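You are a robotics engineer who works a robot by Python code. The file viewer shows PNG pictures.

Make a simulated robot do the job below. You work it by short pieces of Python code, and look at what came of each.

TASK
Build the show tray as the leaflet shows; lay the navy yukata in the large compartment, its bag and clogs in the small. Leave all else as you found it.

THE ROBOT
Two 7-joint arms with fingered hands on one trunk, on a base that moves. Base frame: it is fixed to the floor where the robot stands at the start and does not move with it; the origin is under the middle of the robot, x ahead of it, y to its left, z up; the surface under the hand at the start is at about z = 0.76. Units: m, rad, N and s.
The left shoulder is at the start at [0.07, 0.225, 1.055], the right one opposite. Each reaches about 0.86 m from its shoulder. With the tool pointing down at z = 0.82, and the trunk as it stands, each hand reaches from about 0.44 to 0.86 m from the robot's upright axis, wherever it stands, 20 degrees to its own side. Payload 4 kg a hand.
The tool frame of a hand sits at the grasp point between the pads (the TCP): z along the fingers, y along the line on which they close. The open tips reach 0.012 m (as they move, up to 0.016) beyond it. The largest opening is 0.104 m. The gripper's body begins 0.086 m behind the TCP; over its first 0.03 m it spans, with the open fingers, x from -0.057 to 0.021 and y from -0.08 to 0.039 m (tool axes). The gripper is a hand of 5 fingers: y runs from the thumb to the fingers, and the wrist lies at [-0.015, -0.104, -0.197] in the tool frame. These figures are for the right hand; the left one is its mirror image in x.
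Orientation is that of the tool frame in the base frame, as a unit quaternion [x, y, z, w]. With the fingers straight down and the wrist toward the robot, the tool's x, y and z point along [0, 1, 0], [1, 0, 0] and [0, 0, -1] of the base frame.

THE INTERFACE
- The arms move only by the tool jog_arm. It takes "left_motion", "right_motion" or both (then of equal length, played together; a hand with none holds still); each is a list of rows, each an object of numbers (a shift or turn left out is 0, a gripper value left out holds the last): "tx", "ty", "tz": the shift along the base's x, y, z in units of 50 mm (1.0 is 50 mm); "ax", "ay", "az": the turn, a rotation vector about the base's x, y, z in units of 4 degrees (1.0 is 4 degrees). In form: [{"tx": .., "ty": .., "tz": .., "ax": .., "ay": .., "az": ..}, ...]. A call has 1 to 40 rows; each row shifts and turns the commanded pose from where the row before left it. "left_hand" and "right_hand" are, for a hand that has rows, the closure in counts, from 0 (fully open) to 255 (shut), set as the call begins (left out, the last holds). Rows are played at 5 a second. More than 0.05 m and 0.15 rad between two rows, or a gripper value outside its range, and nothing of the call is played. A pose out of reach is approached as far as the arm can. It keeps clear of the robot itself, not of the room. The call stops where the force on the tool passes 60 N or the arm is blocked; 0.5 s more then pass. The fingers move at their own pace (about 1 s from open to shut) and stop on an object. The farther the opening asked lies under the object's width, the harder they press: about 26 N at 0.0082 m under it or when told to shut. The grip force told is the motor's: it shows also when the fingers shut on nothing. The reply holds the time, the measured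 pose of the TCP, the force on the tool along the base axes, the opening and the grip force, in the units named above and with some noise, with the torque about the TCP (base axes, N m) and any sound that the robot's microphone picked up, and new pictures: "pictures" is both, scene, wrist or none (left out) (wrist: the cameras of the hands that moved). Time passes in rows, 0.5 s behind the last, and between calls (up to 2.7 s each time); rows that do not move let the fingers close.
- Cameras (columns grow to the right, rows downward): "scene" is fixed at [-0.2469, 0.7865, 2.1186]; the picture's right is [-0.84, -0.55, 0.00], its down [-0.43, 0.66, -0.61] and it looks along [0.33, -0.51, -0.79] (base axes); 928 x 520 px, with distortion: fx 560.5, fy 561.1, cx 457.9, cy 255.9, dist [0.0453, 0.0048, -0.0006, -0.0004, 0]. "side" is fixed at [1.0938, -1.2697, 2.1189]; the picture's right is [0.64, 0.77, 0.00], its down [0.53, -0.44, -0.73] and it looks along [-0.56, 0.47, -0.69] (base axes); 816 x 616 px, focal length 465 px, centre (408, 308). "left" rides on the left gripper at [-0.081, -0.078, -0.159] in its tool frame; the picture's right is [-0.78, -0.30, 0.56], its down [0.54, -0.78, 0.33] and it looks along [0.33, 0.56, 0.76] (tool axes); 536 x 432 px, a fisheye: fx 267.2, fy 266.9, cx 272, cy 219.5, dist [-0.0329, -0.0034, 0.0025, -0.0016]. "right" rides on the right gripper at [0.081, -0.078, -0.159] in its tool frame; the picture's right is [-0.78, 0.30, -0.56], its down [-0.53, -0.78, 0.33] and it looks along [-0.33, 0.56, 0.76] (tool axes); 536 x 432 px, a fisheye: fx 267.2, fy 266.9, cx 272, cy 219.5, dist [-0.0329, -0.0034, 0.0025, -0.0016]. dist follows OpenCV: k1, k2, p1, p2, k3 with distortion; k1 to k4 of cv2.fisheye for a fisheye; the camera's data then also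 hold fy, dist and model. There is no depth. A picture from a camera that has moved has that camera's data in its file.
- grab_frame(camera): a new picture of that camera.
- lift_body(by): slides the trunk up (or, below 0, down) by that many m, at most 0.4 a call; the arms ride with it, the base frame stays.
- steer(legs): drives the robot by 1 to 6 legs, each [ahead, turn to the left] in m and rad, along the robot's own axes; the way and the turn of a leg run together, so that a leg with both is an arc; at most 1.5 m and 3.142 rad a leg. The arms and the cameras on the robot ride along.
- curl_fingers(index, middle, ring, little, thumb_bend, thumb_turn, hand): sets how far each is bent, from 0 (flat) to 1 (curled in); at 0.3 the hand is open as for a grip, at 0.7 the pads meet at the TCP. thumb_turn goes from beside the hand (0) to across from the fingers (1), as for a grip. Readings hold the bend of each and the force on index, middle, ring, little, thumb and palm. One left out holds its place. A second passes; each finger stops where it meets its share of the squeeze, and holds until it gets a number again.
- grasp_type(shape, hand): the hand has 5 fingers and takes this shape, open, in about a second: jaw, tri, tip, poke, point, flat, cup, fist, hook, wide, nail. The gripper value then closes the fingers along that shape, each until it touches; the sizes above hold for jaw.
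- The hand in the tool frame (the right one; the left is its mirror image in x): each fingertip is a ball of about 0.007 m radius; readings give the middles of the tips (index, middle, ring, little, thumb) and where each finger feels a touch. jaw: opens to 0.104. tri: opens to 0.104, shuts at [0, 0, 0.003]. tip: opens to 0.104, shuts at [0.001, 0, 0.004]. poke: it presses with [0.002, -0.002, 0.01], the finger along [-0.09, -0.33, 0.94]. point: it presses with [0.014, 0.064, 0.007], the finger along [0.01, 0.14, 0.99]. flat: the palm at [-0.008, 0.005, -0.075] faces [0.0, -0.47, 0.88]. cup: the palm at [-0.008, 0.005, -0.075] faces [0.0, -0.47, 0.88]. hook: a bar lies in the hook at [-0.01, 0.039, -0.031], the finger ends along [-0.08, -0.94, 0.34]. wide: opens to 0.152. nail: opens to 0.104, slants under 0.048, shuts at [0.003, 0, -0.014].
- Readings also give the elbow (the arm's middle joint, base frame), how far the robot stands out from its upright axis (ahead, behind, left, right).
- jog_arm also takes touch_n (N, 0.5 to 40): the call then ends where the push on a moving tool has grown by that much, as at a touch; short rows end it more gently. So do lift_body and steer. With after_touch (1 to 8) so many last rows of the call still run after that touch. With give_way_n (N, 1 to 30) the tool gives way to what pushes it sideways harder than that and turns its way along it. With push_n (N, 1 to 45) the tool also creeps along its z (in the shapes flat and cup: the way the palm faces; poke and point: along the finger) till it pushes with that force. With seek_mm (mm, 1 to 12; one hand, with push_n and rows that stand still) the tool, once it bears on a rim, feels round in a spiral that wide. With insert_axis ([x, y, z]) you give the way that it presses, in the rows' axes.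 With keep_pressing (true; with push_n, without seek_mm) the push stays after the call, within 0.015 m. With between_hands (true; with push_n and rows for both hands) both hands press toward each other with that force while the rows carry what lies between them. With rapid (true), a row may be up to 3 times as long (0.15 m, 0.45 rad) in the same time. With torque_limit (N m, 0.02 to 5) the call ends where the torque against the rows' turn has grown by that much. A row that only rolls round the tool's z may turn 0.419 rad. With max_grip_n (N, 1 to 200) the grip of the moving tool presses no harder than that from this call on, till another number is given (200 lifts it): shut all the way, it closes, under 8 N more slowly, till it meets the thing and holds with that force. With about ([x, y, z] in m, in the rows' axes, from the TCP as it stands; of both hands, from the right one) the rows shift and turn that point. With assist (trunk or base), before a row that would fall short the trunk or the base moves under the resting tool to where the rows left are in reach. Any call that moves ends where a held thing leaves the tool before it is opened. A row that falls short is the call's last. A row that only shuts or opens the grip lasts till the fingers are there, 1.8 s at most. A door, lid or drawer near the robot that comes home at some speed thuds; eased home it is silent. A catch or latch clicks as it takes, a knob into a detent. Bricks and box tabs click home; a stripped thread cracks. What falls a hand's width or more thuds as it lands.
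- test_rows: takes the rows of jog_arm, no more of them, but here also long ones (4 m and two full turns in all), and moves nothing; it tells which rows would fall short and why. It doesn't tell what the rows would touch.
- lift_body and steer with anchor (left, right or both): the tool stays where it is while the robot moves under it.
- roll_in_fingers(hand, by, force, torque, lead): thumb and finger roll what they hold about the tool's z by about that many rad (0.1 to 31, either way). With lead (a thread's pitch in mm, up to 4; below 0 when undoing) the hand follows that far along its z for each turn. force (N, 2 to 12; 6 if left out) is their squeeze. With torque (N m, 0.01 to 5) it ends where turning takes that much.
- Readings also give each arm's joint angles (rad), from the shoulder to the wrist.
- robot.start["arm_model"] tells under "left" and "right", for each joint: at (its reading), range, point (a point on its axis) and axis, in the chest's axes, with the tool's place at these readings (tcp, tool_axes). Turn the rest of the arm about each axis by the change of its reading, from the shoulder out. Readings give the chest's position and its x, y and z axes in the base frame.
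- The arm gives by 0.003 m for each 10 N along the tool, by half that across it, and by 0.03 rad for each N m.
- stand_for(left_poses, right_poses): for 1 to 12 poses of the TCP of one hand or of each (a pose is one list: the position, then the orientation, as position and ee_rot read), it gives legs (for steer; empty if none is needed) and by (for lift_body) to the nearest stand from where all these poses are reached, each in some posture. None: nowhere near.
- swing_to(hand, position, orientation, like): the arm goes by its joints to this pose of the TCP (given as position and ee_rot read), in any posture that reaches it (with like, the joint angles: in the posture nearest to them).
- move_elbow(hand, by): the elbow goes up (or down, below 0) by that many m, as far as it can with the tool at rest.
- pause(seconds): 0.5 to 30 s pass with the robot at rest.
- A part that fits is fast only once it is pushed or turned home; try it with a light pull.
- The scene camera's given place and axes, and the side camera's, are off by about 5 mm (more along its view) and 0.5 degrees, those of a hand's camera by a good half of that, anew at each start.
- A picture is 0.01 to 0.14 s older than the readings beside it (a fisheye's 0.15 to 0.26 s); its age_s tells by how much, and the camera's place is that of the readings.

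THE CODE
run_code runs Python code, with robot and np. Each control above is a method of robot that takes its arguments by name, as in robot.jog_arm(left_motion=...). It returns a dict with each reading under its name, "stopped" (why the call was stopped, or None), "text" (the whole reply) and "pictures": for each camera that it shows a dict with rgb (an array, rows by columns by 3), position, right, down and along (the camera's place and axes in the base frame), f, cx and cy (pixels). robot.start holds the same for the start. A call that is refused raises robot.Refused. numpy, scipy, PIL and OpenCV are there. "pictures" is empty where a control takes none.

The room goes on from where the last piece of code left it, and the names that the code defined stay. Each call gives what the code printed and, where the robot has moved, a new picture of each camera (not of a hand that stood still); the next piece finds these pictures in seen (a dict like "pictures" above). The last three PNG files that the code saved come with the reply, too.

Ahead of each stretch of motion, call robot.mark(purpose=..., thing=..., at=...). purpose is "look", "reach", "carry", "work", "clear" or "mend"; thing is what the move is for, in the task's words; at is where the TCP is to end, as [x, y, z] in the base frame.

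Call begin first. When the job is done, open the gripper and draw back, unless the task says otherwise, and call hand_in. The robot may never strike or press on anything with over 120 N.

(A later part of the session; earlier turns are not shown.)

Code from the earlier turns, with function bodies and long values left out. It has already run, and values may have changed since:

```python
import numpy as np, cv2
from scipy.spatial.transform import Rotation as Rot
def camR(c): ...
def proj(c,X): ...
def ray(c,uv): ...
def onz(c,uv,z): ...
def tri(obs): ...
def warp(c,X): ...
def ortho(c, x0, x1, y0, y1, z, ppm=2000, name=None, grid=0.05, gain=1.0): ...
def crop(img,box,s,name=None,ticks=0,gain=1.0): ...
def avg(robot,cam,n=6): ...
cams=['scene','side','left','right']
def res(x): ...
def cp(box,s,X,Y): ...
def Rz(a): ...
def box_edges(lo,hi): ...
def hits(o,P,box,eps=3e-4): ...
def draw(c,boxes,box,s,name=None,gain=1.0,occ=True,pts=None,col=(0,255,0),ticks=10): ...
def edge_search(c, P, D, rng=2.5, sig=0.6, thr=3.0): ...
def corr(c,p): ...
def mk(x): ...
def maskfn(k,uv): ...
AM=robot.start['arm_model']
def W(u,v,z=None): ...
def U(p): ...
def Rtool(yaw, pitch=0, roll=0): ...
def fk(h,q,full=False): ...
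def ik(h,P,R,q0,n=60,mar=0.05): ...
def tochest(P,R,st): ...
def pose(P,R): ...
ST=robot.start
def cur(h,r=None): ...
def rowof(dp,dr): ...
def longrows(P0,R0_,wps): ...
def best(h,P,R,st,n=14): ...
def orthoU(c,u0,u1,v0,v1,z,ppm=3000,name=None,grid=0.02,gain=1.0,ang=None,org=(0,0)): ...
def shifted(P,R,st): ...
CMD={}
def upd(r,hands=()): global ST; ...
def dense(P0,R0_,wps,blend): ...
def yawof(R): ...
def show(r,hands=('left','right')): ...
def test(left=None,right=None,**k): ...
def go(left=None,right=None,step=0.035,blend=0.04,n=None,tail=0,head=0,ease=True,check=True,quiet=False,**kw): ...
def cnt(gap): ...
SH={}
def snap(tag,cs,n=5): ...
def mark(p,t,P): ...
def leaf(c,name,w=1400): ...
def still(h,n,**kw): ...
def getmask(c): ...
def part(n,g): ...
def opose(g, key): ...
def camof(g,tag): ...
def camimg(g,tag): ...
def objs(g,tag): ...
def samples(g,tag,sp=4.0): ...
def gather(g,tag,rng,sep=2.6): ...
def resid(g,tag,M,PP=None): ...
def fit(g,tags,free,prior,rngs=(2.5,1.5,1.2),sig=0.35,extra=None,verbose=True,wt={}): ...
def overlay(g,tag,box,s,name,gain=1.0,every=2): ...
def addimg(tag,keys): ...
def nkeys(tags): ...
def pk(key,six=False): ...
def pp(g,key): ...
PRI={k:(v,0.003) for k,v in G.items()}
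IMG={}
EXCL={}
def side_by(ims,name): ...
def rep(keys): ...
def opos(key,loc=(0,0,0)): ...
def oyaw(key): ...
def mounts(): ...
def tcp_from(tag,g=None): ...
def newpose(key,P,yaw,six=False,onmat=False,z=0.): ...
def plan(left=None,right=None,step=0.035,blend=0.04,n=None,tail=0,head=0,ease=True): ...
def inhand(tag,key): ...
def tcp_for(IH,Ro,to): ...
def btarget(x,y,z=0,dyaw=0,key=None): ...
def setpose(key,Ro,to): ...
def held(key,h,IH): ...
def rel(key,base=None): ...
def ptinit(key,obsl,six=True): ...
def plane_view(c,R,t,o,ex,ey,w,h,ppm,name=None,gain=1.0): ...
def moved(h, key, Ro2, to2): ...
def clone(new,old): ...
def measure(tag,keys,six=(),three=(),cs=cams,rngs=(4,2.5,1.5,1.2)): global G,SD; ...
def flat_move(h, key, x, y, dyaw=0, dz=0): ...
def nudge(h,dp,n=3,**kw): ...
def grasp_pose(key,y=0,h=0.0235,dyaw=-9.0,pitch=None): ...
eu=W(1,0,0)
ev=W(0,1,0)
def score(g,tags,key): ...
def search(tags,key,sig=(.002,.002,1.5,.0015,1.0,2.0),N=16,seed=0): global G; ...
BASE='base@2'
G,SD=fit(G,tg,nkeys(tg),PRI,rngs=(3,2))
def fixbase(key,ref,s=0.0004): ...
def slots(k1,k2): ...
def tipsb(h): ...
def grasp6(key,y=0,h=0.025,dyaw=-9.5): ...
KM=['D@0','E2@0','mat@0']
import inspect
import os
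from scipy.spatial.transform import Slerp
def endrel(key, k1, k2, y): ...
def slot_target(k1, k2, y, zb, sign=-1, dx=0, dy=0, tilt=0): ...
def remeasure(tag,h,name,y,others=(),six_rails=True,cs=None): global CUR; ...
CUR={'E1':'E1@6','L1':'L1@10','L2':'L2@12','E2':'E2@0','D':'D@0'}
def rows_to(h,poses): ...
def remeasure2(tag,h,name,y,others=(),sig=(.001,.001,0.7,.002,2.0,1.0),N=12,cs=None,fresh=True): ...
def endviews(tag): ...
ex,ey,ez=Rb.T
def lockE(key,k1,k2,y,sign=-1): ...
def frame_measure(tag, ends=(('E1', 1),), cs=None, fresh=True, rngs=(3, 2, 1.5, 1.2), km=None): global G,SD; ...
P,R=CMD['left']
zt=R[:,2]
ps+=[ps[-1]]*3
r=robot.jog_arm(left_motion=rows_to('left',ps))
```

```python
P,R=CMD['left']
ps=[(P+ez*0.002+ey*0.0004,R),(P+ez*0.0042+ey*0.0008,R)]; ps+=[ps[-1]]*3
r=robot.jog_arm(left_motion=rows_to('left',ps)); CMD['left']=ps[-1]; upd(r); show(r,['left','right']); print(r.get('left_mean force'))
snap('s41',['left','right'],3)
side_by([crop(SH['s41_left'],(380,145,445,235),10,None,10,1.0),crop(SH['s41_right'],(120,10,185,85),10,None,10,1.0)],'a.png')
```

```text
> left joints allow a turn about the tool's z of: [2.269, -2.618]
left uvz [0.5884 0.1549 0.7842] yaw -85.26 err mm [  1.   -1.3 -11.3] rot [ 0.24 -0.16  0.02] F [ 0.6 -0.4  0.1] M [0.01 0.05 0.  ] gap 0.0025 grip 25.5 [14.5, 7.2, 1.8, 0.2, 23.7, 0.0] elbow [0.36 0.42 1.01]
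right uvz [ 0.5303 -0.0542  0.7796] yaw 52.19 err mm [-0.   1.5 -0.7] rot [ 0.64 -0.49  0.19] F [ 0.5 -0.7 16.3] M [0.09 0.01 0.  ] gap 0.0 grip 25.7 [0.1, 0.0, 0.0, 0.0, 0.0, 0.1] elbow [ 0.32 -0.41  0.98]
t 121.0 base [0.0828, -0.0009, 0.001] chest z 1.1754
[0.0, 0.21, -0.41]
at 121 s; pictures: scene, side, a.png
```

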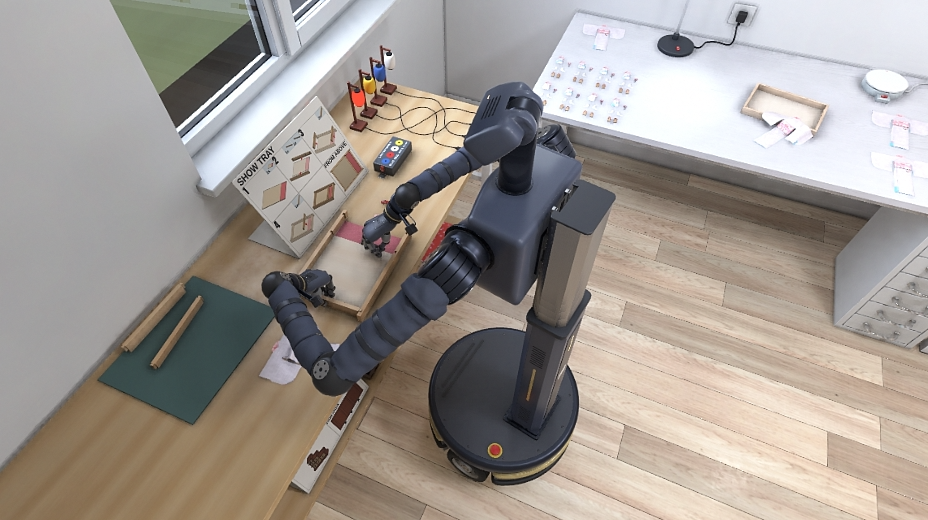

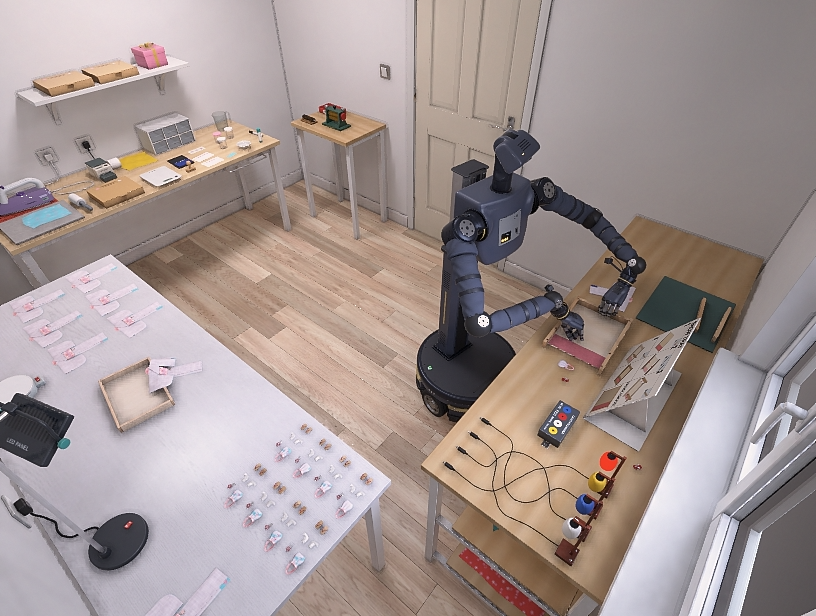

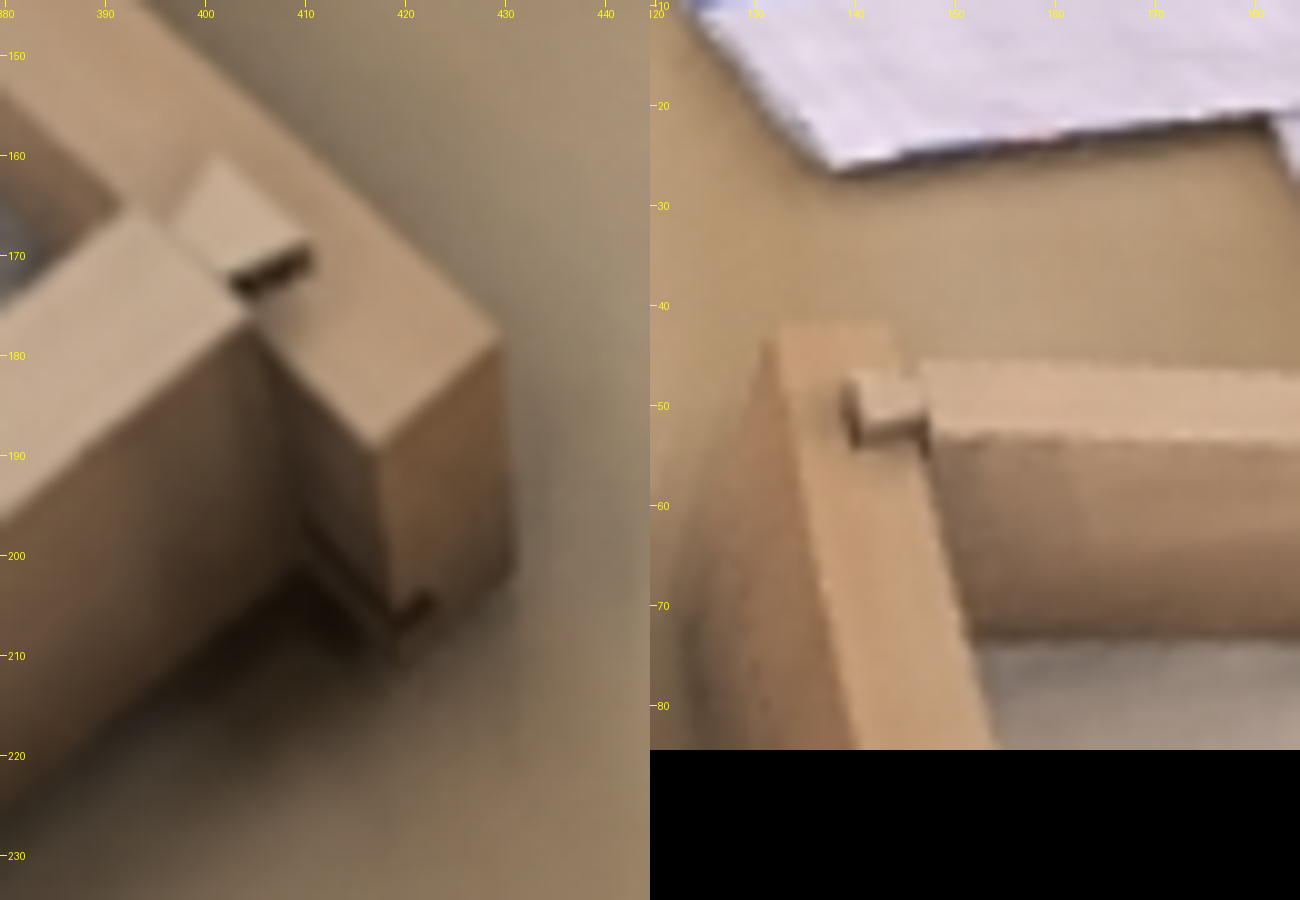

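```python
P,R=CMD['left']
ps=[(P-ez*0.003,R),(P-ez*0.0065,R),(P-ez*0.009,R),(P-ez*0.009,R),(P-ez*0.0045,R)]
mark('work','end rail',P-ez*0.0125)
r=robot.jog_arm(left_motion=rows_to('left',ps)); upd(r); CMD['left']=(np.r_[ps[-1][0][:2],cur('left')[0][2]-0.001],R); show(r,['left'])
snap('s42',cams,5)
ims=[orthoU(camimg(G,'s29_left'),0.85,1.12,0.2,0.6,G['zt'],2000,None,0.02),orthoU(camimg(G,'s39_scene'),0.85,1.12,0.2,0.6,G['zt'],2000,None,0.02)]
side_by(ims,'b.png')
side_by([crop(SH['s42_left'],(380,145,445,235),10,None,10,1.0),crop(SH['s42_right'],(120,10,185,85),10,None,10,1.0)],'a.png')
```

```text
> left joints allow a turn about the tool's z of: [2.269, -2.618]
left uvz [0.5861 0.1568 0.7832] yaw -85.25 err mm [-1.4  0.6  1. ] rot [ 0.01 -0.13  0.03] F [-0.   0.5  2.1] M [-0.04  0.06 -0.03] gap 0.0029 grip 26.0 [16.3, 7.4, 1.8, 0.1, 23.8, 0.1] elbow [0.36 0.42 1.01]
t 122.2 base [0.0828, -0.0009, 0.001] chest z 1.1753
at 122 s; pictures: scene, left, side, b.png, a.png
```

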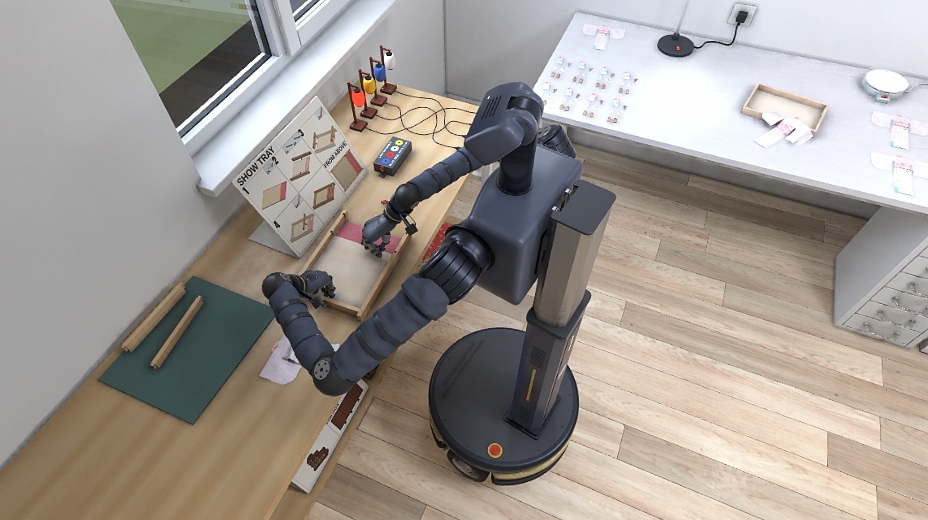

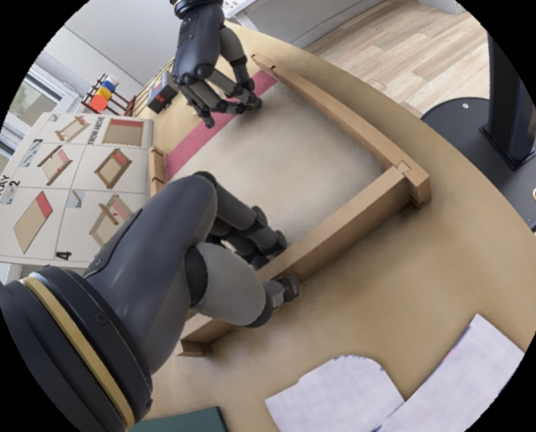

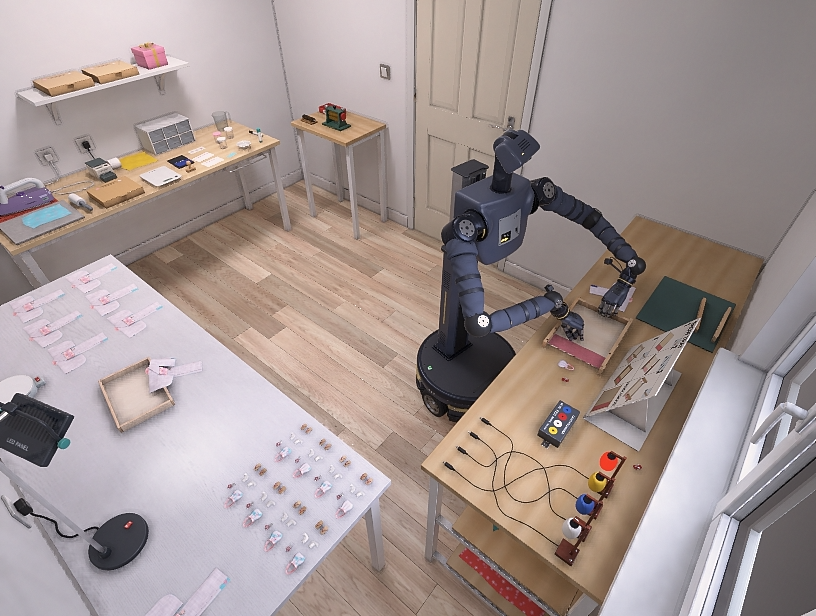

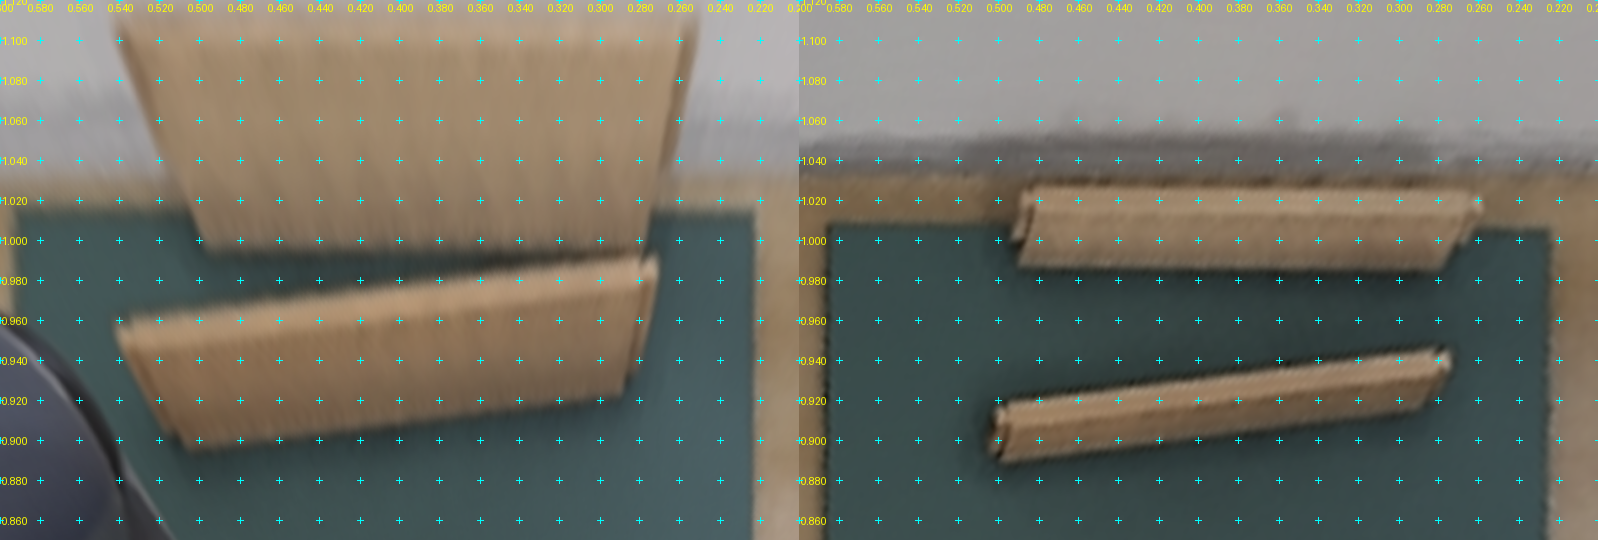

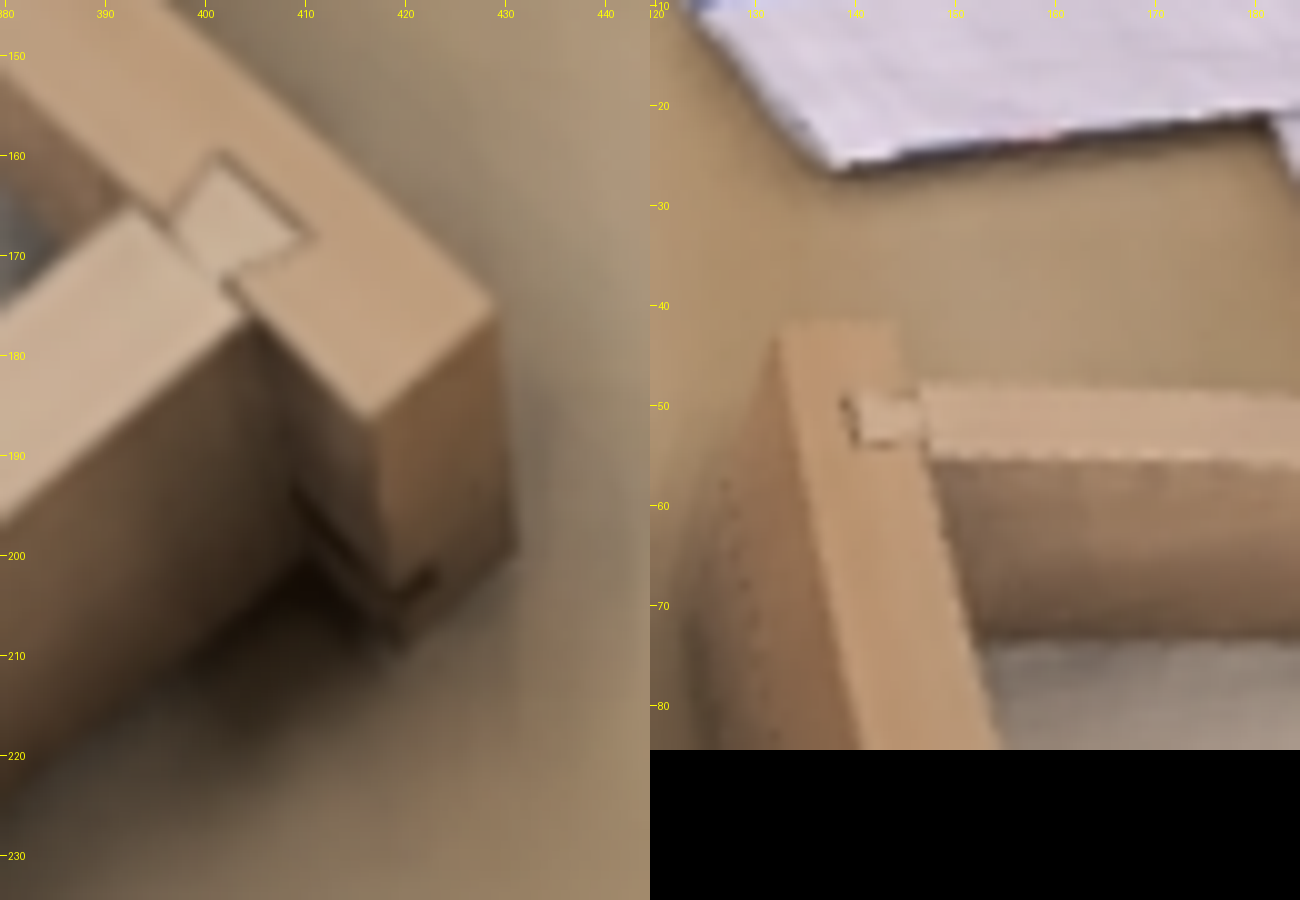

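```python
for c in cams: addimg('s42_'+c,[])
side_by([crop(SH['s42_scene'],(100,0,260,220),4,None,10,1.0),crop(SH['s42_side'],(700,170,816,390),4,None,10,1.0)],'a.png')
side_by([crop(SH['s28_side'],(620,235,690,305),10,None,10,1.6),crop(SH['s28_scene'],(190,320,260,390),10,None,10,1.6)],'b.png')
side_by([crop(SH['s42_side'],(585,270,655,340),10,None,10,1.6),crop(SH['s42_scene'],(280,250,350,320),10,None,10,1.6)],'c.png')
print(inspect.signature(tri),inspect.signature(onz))
```

```text
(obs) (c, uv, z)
at 122 s; pictures: a.png, b.png, c.png
```

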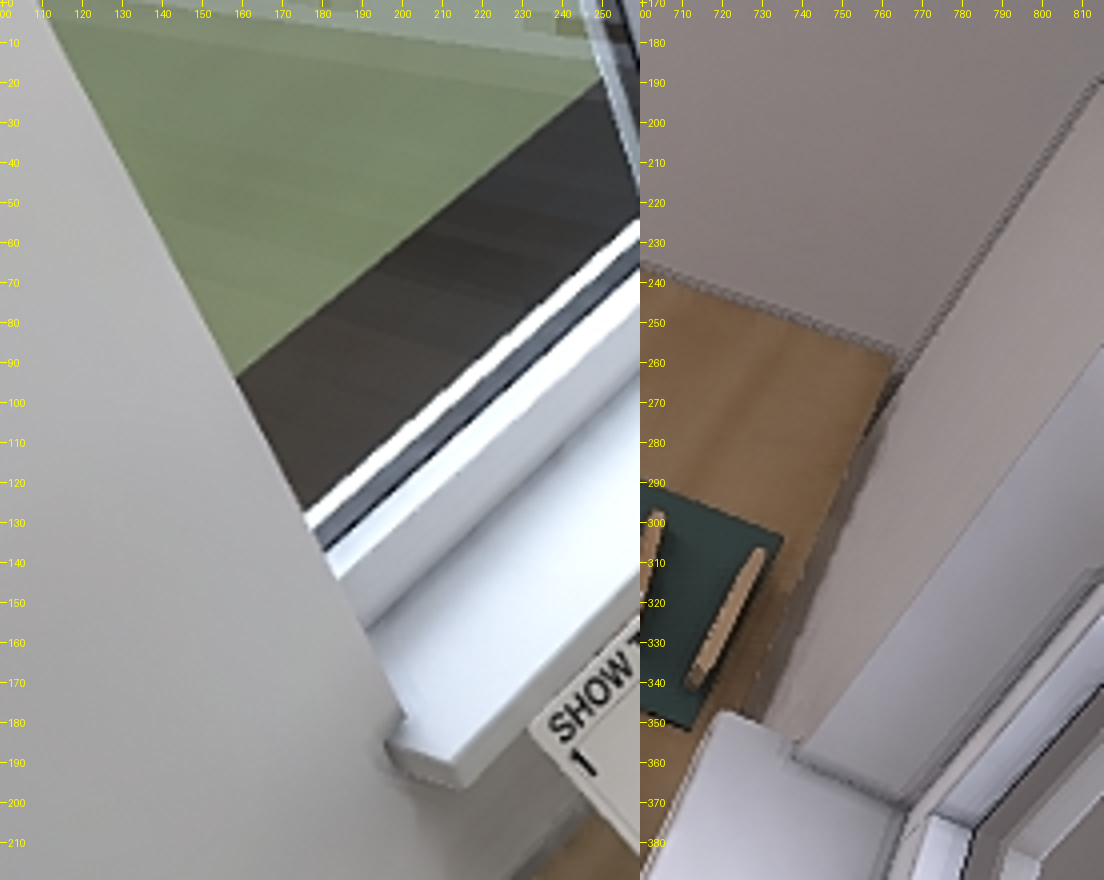

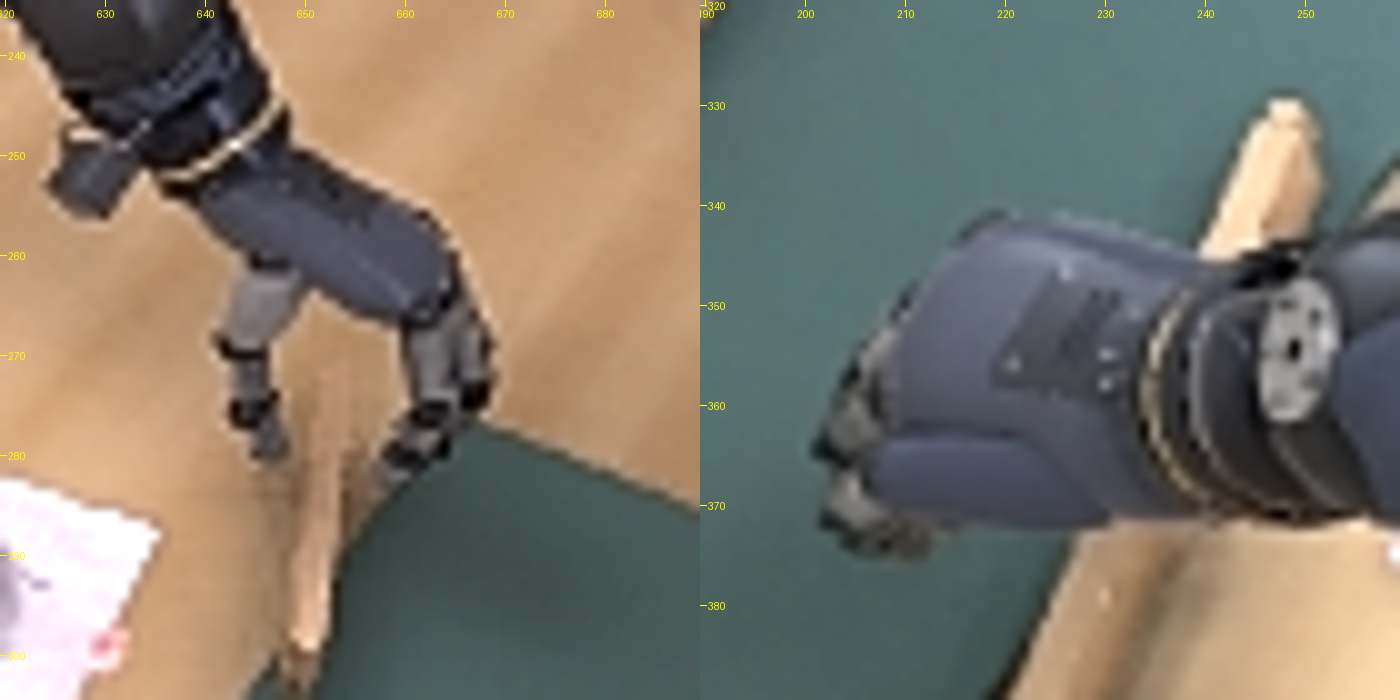

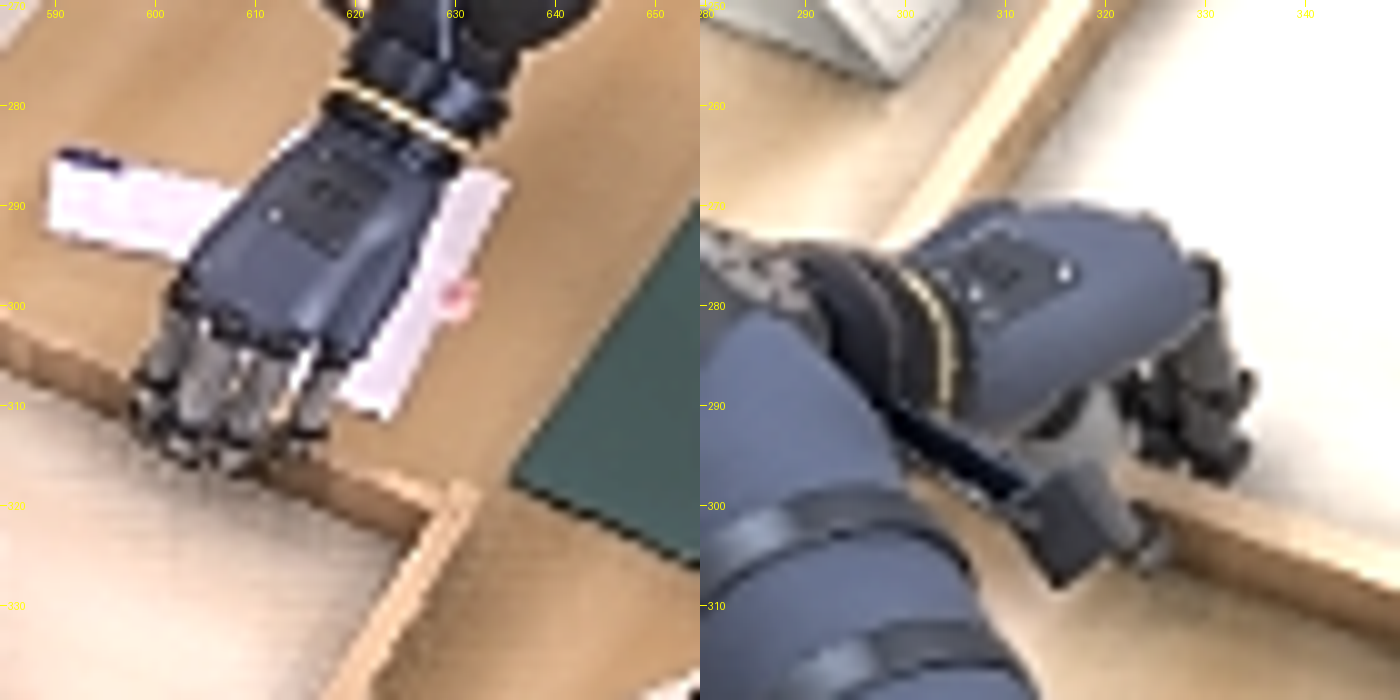

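```python
cs_,cd_=camimg(G,'s42_scene'),camimg(G,'s42_side')
def triu(a,b):
    o=tri([(cs_,a),(cd_,b)]); p=o[0] if isinstance(o,tuple) else o; return U(p),o
print(triu((200.5,178),(737.5,358.5)))
print(triu((212.5,189.5),(720,348)))
print(triu((196,183.5),(734,352.5)))
# the wall's edge as two vertical planes
def ray(c,uv):
    p=onz(c,uv,0.0); p=np.array(p).ravel(); d=p-c['position']; return d/np.linalg.norm(d)
for uv in [(108.5,0),(158.5,94),(200.5,178)]:
    d=ray(cs_,uv); print('scene',[np.round(U(cs_['position']+d*((v-U(cs_['position'])[1])/(d@ev))),4) for v in (0.1,)])
for uv in [(815,257),(738,358)]:
    d=ray(cd_,uv); print('side',[np.round(U(cd_['position']+d*((v-U(cd_['position'])[1])/(d@ev))),4) for v in (0.1,)])
print(U(cs_['position']),U(cd_['position']))
# knuckles of the left hand at gap 0.033 (s28), seen from the side
Pv,Rv=tcp_from('s28_left'); c28=camimg(G,'s28_side')
for uv,x in [((668.8,270),0.012),((668.3,274),0.012),((665.5,275.5),-0.008),((664.5,279.5),-0.008),((665,260),0.012),((656,284),-0.008),((646.5,280),0.0)]:
    d=ray(c28,uv); o=Rv.T@(c28['position']-Pv); dd=Rv.T@d; s=(x-o[0])/dd[0]; print(uv,np.round(o+s*dd,4),np.round(dd,2))
```

```text
(array([1.0533, 0.0186, 0.953 ]), (array([1.0332, 0.2058, 0.953 ]), [array([0.5, 0.2]), array([ 0.5, -0.1])]))
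(array([0.9979, 0.039 , 0.9473]), (array([0.975 , 0.2159, 0.9473]), [array([0.5, 0.2]), array([ 0.5, -0.1])]))
(array([1.0423, 0.0431, 0.9546]), (array([1.018 , 0.2279, 0.9546]), [array([2.4, 0.9]), array([ 2.3, -0.4])]))
Traceback (most recent call last):
  File "code87", line 9, in ray
    p=onz(c,uv,0.0); p=np.array(p).ravel(); d=p-c['position']; return d/np.linalg.norm(d)
  File "code87", line 9, in ray
    p=onz(c,uv,0.0); p=np.array(p).ravel(); d=p-c['position']; return d/np.linalg.norm(d)
  File "code87", line 9, in ray
    p=onz(c,uv,0.0); p=np.array(p).ravel(); d=p-c['position']; return d/np.linalg.norm(d)
RecursionError: maximum recursion depth exceeded
at 122 s; pictures: none, as the robot has not moved
```

```python
import re
src=''.join(open(f).read()+'\n' for f in ['lib.py','lib2.py','lib3.py','lib4.py','lib5.py'] if os.path.exists(f))
m=re.findall(r'^def ray\(.*?(?=^\S)',src,flags=re.S|re.M); print(len(m)); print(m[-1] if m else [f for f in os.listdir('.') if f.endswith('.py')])
if m: exec(m[-1])
print([n for n in re.findall(r'^def (\w+)',src,flags=re.M)])
```

```text
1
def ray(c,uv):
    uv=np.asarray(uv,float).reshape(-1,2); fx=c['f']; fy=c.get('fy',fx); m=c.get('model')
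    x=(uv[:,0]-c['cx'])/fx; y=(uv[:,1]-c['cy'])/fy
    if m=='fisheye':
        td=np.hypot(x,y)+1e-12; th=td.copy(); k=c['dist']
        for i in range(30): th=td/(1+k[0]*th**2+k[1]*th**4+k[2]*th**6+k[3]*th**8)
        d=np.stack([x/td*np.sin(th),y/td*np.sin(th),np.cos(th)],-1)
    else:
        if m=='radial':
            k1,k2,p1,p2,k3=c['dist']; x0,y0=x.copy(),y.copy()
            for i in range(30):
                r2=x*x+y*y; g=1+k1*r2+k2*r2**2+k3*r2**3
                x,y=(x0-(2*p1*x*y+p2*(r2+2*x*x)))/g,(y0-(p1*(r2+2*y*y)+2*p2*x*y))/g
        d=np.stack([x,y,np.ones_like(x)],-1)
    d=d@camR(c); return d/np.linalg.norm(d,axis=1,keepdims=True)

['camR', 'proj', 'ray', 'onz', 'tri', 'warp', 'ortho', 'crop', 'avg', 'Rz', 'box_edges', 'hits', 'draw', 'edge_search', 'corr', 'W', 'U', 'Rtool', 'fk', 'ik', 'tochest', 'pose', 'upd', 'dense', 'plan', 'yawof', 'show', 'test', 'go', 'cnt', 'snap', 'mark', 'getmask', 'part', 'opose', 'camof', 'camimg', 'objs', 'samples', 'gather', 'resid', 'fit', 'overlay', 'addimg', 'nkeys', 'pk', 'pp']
at 122 s; pictures: none, as the robot has not moved
```

```python
print(onz(cs_,(300,300),0.759))
Pv,Rv=tcp_from('s28_left'); c28=camimg(G,'s28_side')
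for uv,x in [((668.8,270),0.028),((668.3,274),0.028),((668.3,274),0.042),((668.3,274),0.012),((664.5,276),-0.008),((663.5,280),-0.008),((665,260),0.012),((656,284),-0.008),((646.5,280),0.0)]:
    d=ray(c28,uv)[0]; o=Rv.T@(c28['position']-Pv); dd=Rv.T@d; s=(x-o[0])/dd[0]; print(uv,np.round(o+s*dd,4),np.round(dd,2))
# the same knuckles from the left hand's own camera at gap 0.033
cl=camimg(G,'s28_left')
for uv,x in [((247,189),-0.009),((256,200),-0.009),((273,212),-0.008),((280,222),-0.008),((288,238),-0.008),((208,172),-0.009)]:
    d=ray(cl,uv)[0]; o=Rv.T@(cl['position']-Pv); dd=Rv.T@d; s=(x-o[0])/dd[0]; print('own',uv,np.round(o+s*dd,4))
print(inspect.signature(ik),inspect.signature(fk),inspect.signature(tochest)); 
for n in ['ik','tochest','fk','Rtool','cnt','upd','go','test']:
    print(re.findall(r'^def %s\(.*?(?=^\S)'%n,src+'\nx',flags=re.S|re.M)[-1])
```

```text
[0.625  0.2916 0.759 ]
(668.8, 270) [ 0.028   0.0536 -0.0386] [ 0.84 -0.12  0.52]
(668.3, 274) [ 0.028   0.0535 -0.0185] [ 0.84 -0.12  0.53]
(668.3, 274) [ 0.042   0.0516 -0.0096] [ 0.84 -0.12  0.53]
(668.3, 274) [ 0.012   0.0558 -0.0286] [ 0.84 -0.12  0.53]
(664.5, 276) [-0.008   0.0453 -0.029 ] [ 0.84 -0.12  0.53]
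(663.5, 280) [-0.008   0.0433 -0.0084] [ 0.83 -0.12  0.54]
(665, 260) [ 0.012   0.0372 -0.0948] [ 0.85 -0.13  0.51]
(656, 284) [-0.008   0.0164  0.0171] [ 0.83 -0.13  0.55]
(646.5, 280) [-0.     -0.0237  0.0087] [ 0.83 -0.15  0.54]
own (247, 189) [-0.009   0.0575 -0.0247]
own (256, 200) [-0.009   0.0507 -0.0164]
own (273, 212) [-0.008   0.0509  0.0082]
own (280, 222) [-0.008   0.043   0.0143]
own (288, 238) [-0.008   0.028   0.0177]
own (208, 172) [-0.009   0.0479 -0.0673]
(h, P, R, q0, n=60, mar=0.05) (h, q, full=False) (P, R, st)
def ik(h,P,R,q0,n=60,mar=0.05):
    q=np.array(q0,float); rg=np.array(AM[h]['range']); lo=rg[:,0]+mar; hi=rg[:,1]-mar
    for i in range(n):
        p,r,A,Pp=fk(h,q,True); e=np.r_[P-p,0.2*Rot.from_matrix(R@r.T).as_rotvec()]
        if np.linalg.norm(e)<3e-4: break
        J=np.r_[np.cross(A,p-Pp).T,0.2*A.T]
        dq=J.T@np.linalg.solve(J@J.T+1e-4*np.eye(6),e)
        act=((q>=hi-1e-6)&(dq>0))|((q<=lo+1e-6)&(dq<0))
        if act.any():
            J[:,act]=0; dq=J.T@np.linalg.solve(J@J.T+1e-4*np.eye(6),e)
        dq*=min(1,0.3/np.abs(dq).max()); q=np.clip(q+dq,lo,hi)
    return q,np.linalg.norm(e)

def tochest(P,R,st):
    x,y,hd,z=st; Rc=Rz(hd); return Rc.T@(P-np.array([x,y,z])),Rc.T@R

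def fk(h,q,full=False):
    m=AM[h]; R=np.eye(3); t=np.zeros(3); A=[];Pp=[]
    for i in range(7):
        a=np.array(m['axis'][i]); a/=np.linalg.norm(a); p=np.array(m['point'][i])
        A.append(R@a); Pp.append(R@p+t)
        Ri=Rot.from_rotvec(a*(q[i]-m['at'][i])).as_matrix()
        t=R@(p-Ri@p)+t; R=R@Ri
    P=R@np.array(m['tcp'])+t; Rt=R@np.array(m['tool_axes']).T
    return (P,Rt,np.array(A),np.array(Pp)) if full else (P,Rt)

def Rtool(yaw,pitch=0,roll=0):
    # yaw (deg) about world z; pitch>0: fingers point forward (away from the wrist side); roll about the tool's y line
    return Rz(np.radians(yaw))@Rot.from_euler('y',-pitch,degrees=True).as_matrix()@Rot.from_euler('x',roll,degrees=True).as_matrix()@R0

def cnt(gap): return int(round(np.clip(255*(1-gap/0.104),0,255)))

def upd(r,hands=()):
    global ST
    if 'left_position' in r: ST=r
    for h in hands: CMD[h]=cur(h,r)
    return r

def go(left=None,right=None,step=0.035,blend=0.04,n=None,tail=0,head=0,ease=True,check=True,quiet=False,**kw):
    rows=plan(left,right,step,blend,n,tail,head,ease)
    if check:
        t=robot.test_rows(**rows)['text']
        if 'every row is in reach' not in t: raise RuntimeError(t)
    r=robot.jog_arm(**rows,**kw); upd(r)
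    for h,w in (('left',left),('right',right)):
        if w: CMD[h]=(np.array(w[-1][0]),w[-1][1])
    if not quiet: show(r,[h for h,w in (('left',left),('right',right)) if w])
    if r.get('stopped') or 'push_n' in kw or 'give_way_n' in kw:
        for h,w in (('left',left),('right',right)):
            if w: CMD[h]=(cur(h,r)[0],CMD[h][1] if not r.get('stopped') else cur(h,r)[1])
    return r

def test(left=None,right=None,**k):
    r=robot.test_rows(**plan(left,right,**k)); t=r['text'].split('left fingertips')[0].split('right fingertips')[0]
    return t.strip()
at 122 s; pictures: none, as the robot has not moved
```

```python
print([l for l in src.split('\n') if re.match(r'^[A-Za-z_]\w*(,\w+)*\s*=',l)])
RDOWN=np.array([[0,1,0],[1,0,0],[0,0,-1.]])
def Rtool(yaw,pitch=0,roll=0):
    return Rz(np.radians(yaw))@Rot.from_euler('y',-pitch,degrees=True).as_matrix()@Rot.from_euler('x',roll,degrees=True).as_matrix()@RDOWN
R0=RDOWN.copy(); zt=G['zt']
def grasp7(key,y=0,h=0.025,dyaw=-9.5,pitch=2.5,dx=0.002):
    Ro,to=opose(G,key)
    return to+Ro@np.array([dx,y,h]),Ro@Rot.from_euler('y',-pitch,degrees=True).as_matrix()@Rtool(dyaw)
IH0=inhand('s29_left','E1@5')
gE=grasp7('E2@0',0.001,pitch=7,dx=0.001); gD=grasp7('D@0',0.001,h=0.016)
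pE=tcp_for(IH0,*btarget(0,-0.151,0,-90)); pD=tcp_for(IH0,*btarget(0,-0.072,0.002,-90))
pEh=(pE[0]+np.array([0,0,0.06]),pE[1])
vR=(W(0.52,-0.33,0.83),Rtool(52))
L=[pose(*p) for p in (gE,gD,pE,pD,pEh)]
r_=robot.stand_for(left_poses=L,right_poses=[pose(*vR)]); print(r_['text'])
r_=robot.stand_for(left_poses=L); print(r_['text'])
qL=ST['left_joint angles']; qR=ST['right_joint angles']
for st in [(0.19,0,0,1.178),(0.21,0,0,1.178),(0.23,0,0,1.178),(0.21,0,0,1.13),(0.21,0,0.1,1.178),(0.21,0,-0.1,1.178)]:
    out=[]
    for p in (gE,gD,pE,pD):
        q,e=ik('left',*tochest(p[0],p[1],(st[0]-0.005,)+st[1:]),qL,200); out.append((round(e*1000,1),round(q[3],2)))
    q,e=ik('right',*tochest(vR[0],vR[1],(st[0]-0.005,)+st[1:]),qR,200)
    print(st,out,round(e*1000,1),np.round(q,2))
print(AM['left']['range'])
```

```text
["AM=robot.start['arm_model']", 'TA=np.radians(10.25)', 'R0=np.array([[0,1,0],[1,0,0],[0,0,-1.]]).T', 'CMD={}', 'SH={}', "SHAPE=['th','H','Ll','Le','Hd','se','sd','wm','wb','ds','lt','wt','wn','bw','bl','hb','fw','fy','fh','mw','ml','tm']"]
legs: [[0.0, 0.785], [0.2121, 0.0], [0.0, -1.309]]
by: 0.0
legs: [[0.0, 0.785], [0.2121, 0.0], [0.0, -1.309]]
by: 0.0
(0.19, 0, 0, 1.178) [(np.float64(12.0), np.float64(0.08)), (np.float64(0.0), np.float64(0.9)), (np.float64(0.1), np.float64(1.73)), (np.float64(0.0), np.float64(1.87))] 0.0 [ 0.87  1.37 -1.37  2.23  1.15 -0.63  0.  ]
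(0.21, 0, 0, 1.178) [(np.float64(0.2), np.float64(0.22)), (np.float64(0.0), np.float64(1.02)), (np.float64(0.2), np.float64(1.8)), (np.float64(0.0), np.float64(1.94))] 0.1 [ 0.84  1.41 -1.38  2.29  1.09 -0.61  0.05]
(0.23, 0, 0, 1.178) [(np.float64(0.1), np.float64(0.57)), (np.float64(0.0), np.float64(1.12)), (np.float64(0.3), np.float64(1.86)), (np.float64(0.0), np.float64(2.0))] 0.2 [ 0.8   1.46 -1.39  2.34  1.02 -0.58  0.1 ]
(0.21, 0, 0, 1.13) [(np.float64(0.2), np.float64(0.55)), (np.float64(0.0), np.float64(1.12)), (np.float64(0.0), np.float64(1.88)), (np.float64(0.0), np.float64(2.03))] 0.2 [ 0.92  1.47 -1.3   2.36  1.24 -0.7   0.02]
(0.21, 0, 0.1, 1.178) [(np.float64(62.1), np.float64(0.23)), (np.float64(0.3), np.float64(0.91)), (np.float64(0.3), np.float64(1.71)), (np.float64(0.0), np.float64(1.86))] 0.0 [ 0.74  1.57 -1.37  2.34  1.02 -0.5   0.13]
(0.21, 0, -0.1, 1.178) [(np.float64(0.0), np.float64(0.53)), (np.float64(0.1), np.float64(1.1)), (np.float64(0.1), np.float64(1.88)), (np.float64(0.0), np.float64(2.02))] 0.0 [ 0.91  1.26 -1.4   2.23  1.14 -0.69 -0.01]
[[-1.15192, 2.96706], [-0.40143, 2.56563], [-2.56563, 2.56563], [0.03491, 2.51327], [-2.86234, 2.86234], [-2.00713, 2.00713], [-3.00197, 3.00197]]
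at 122 s; pictures: scene, side
```

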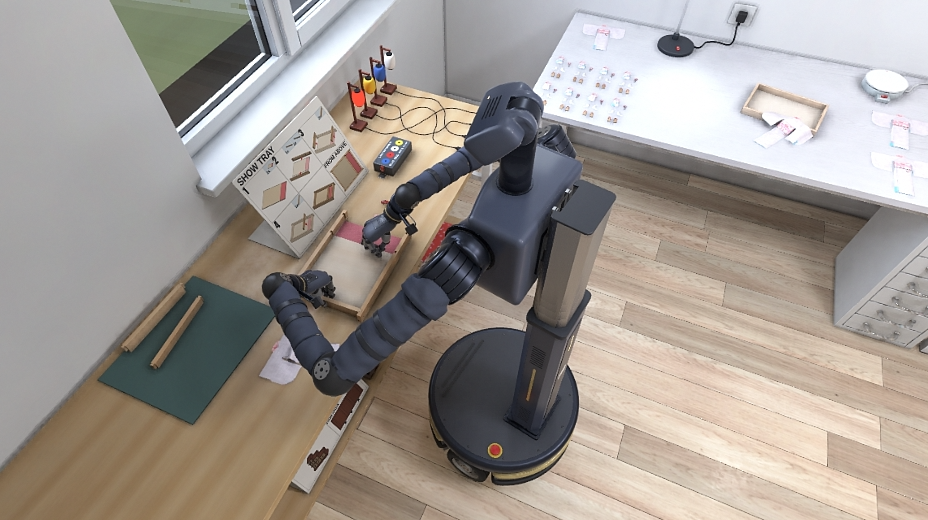

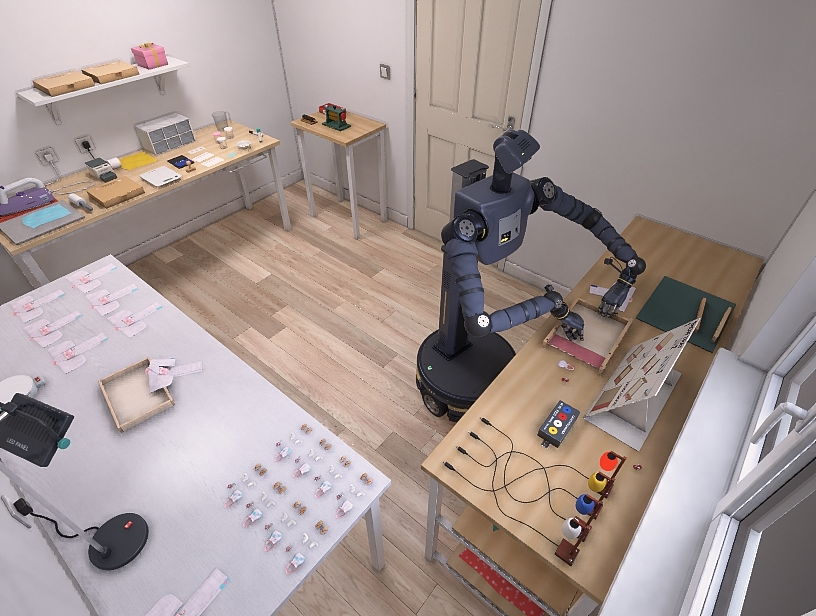

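```python
def camat(h,P,R,ref):
    Pv,Rv=tcp_from(ref); c=camimg(G,ref); D=R@Rv.T; c=dict(c)
    c['position']=P+D@(c['position']-Pv)
    for a in('right','down','along'): c[a]=D@np.asarray(c[a])
    return c
mk=getmask(SH['s39_right'])
pts=np.array([btarget(x,y,0.034)[1] for y in(-0.151,-0.072) for x in(-0.108,0.108)]+[W(0.575,-0.193,0.765),W(0.617,-0.262,0.765)])
for (u,v,z,yaw,pit) in [(0.53,-0.30,0.83,52,0),(0.55,-0.31,0.83,52,0),(0.56,-0.31,0.83,40,0),(0.57,-0.31,0.83,30,0),(0.57,-0.33,0.83,45,10)]:
    c=camat('right',W(u,v,z),Rtool(yaw,pit),'s39_right'); uv=proj(c,pts)
    q,e=ik('right',*tochest(W(u,v,z),Rtool(yaw,pit),(0.23,0,0,1.178)),qR,200)
    print((u,v,z,yaw),np.round(U(c['position']),3),[(int(a),int(b),bool(mk[int(np.clip(b,0,431)),int(np.clip(a,0,535))])) for a,b in uv],round(e*1000,1),np.round(q,2))
```

```text
(0.53, -0.3, 0.83, 52) [ 0.415 -0.29   0.989] [(148, 127, False), (304, 120, False), (135, 72, False), (280, 79, True), (230, 172, False), (282, 221, False)] 0.0 [ 0.79  1.36 -1.37  2.37  0.89 -0.67  0.25]
(0.55, -0.31, 0.83, 52) [ 0.435 -0.3    0.989] [(126, 121, False), (291, 113, False), (117, 67, False), (268, 73, True), (211, 166, False), (266, 217, False)] 0.0 [ 0.83  1.34 -1.37  2.31  0.98 -0.67  0.17]
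(0.56, -0.31, 0.83, 40) [ 0.45  -0.277  0.989] [(84, 145, False), (256, 96, False), (65, 86, False), (226, 56, False), (181, 170, False), (247, 212, False)] 0.2 [ 0.75  1.31 -1.29  2.34  0.73 -0.76  0.53]
(0.57, -0.31, 0.83, 30) [ 0.467 -0.258  0.989] [(50, 178, False), (224, 87, False), (21, 116, False), (186, 49, False), (156, 181, False), (230, 213, False)] 0.1 [ 0.7   1.26 -1.24  2.36  0.59 -0.89  0.78]
(0.57, -0.33, 0.83, 45) [ 0.436 -0.322  0.972] [(78, 129, False), (239, 112, False), (67, 80, True), (213, 76, False), (165, 169, False), (226, 214, False)] 0.2 [ 0.71  1.42 -1.33  2.26  0.78 -0.39  0.36]
at 122 s; pictures: none, as the robot has not moved
```

```python
DR=0.152; dv=np.array([DR,0,0])
Pl,Rl=CMD['left']; Pr,Rr=CMD['right']
hovE=gE[0]-eu*0.07+np.array([0,0,0.075])
sl=Slerp([0,1],Rot.from_matrix([Rl,gE[1]]))
wl=[(Pl+np.array([0,0,0.06]),Rl),(hovE-dv,gE[1])]
vR=(W(0.55,-0.31,0.84),Rtool(48))
wr=[(Pr+np.array([0,0,0.075]),Rr),(vR[0]-dv+np.array([0,0,0.0]),vR[1])]
print(test(left=wl,right=wr,head=2))
mark('clear','end rail',wl[-1][0])
r=go(left=wl,right=wr,head=2,step=0.035,left_hand=cnt(0.026))
upd(r,('right',)); CMD['right']=(CMD['right'][0],vR[1])
mark('reach','end rail',hovE)
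r=robot.steer(legs=[[DR,0]]); upd(r,('left','right')); show(r); print(r['stopped'])
```

```text
every row is in reach
  > left joints allow a turn about the tool's z of: [1.047, -2.443]
  > right joints allow a turn about the tool's z of: [2.094, -3.84]
left uvz [0.7689 0.4154 0.8629] yaw 0.36 err mm [ 0.3  0.4 -2.3] rot [-0.32  0.31  0.06] F [-0.5 -1.  -0.1] M [-0.   -0.01 -0.05] gap 0.0259 grip 0.0 [0.0, 0.1, 0.1, 0.0, 0.0, 0.0] elbow [0.34 0.47 1.07]
right uvz [ 0.3982 -0.2842  0.8309] yaw 48.06 err mm [-2.2 -1.2 -9.1] rot [0.02 0.26 0.06] F [ 0.1  0.4 -0.7] M [ 0.02  0.01 -0.02] gap 0.0 grip 25.7 [0.0, 0.1, 0.1, 0.0, 0.0, 0.1] elbow [ 0.12 -0.57  1.11]
t 128.5 base [0.0828, -0.0009, 0.001] chest z 1.1748
left uvz [0.9184 0.3879 0.8636] yaw 0.36 err mm [0. 0. 0.] rot [0. 0. 0.] F [-0.6  0.2  0. ] M [ 0.02 -0.03  0.05] gap 0.0259 grip 0.0 [0.0, 0.0, 0.0, 0.0, 0.0, 0.1] elbow [0.49 0.44 1.07]
right uvz [ 0.5493 -0.3113  0.83  ] yaw 47.91 err mm [0. 0. 0.] rot [0. 0. 0.] F [-0.1  0.3 -0.5] M [ 0.02 -0.01 -0.05] gap 0.0 grip 26.4 [0.1, 0.0, 0.1, 0.0, 0.0, 0.1] elbow [ 0.27 -0.6   1.11]
t 130.5 base [0.2336, -0.0004, -0.001] chest z 1.1752
None
at 130 s; pictures: scene, right, left, side
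```

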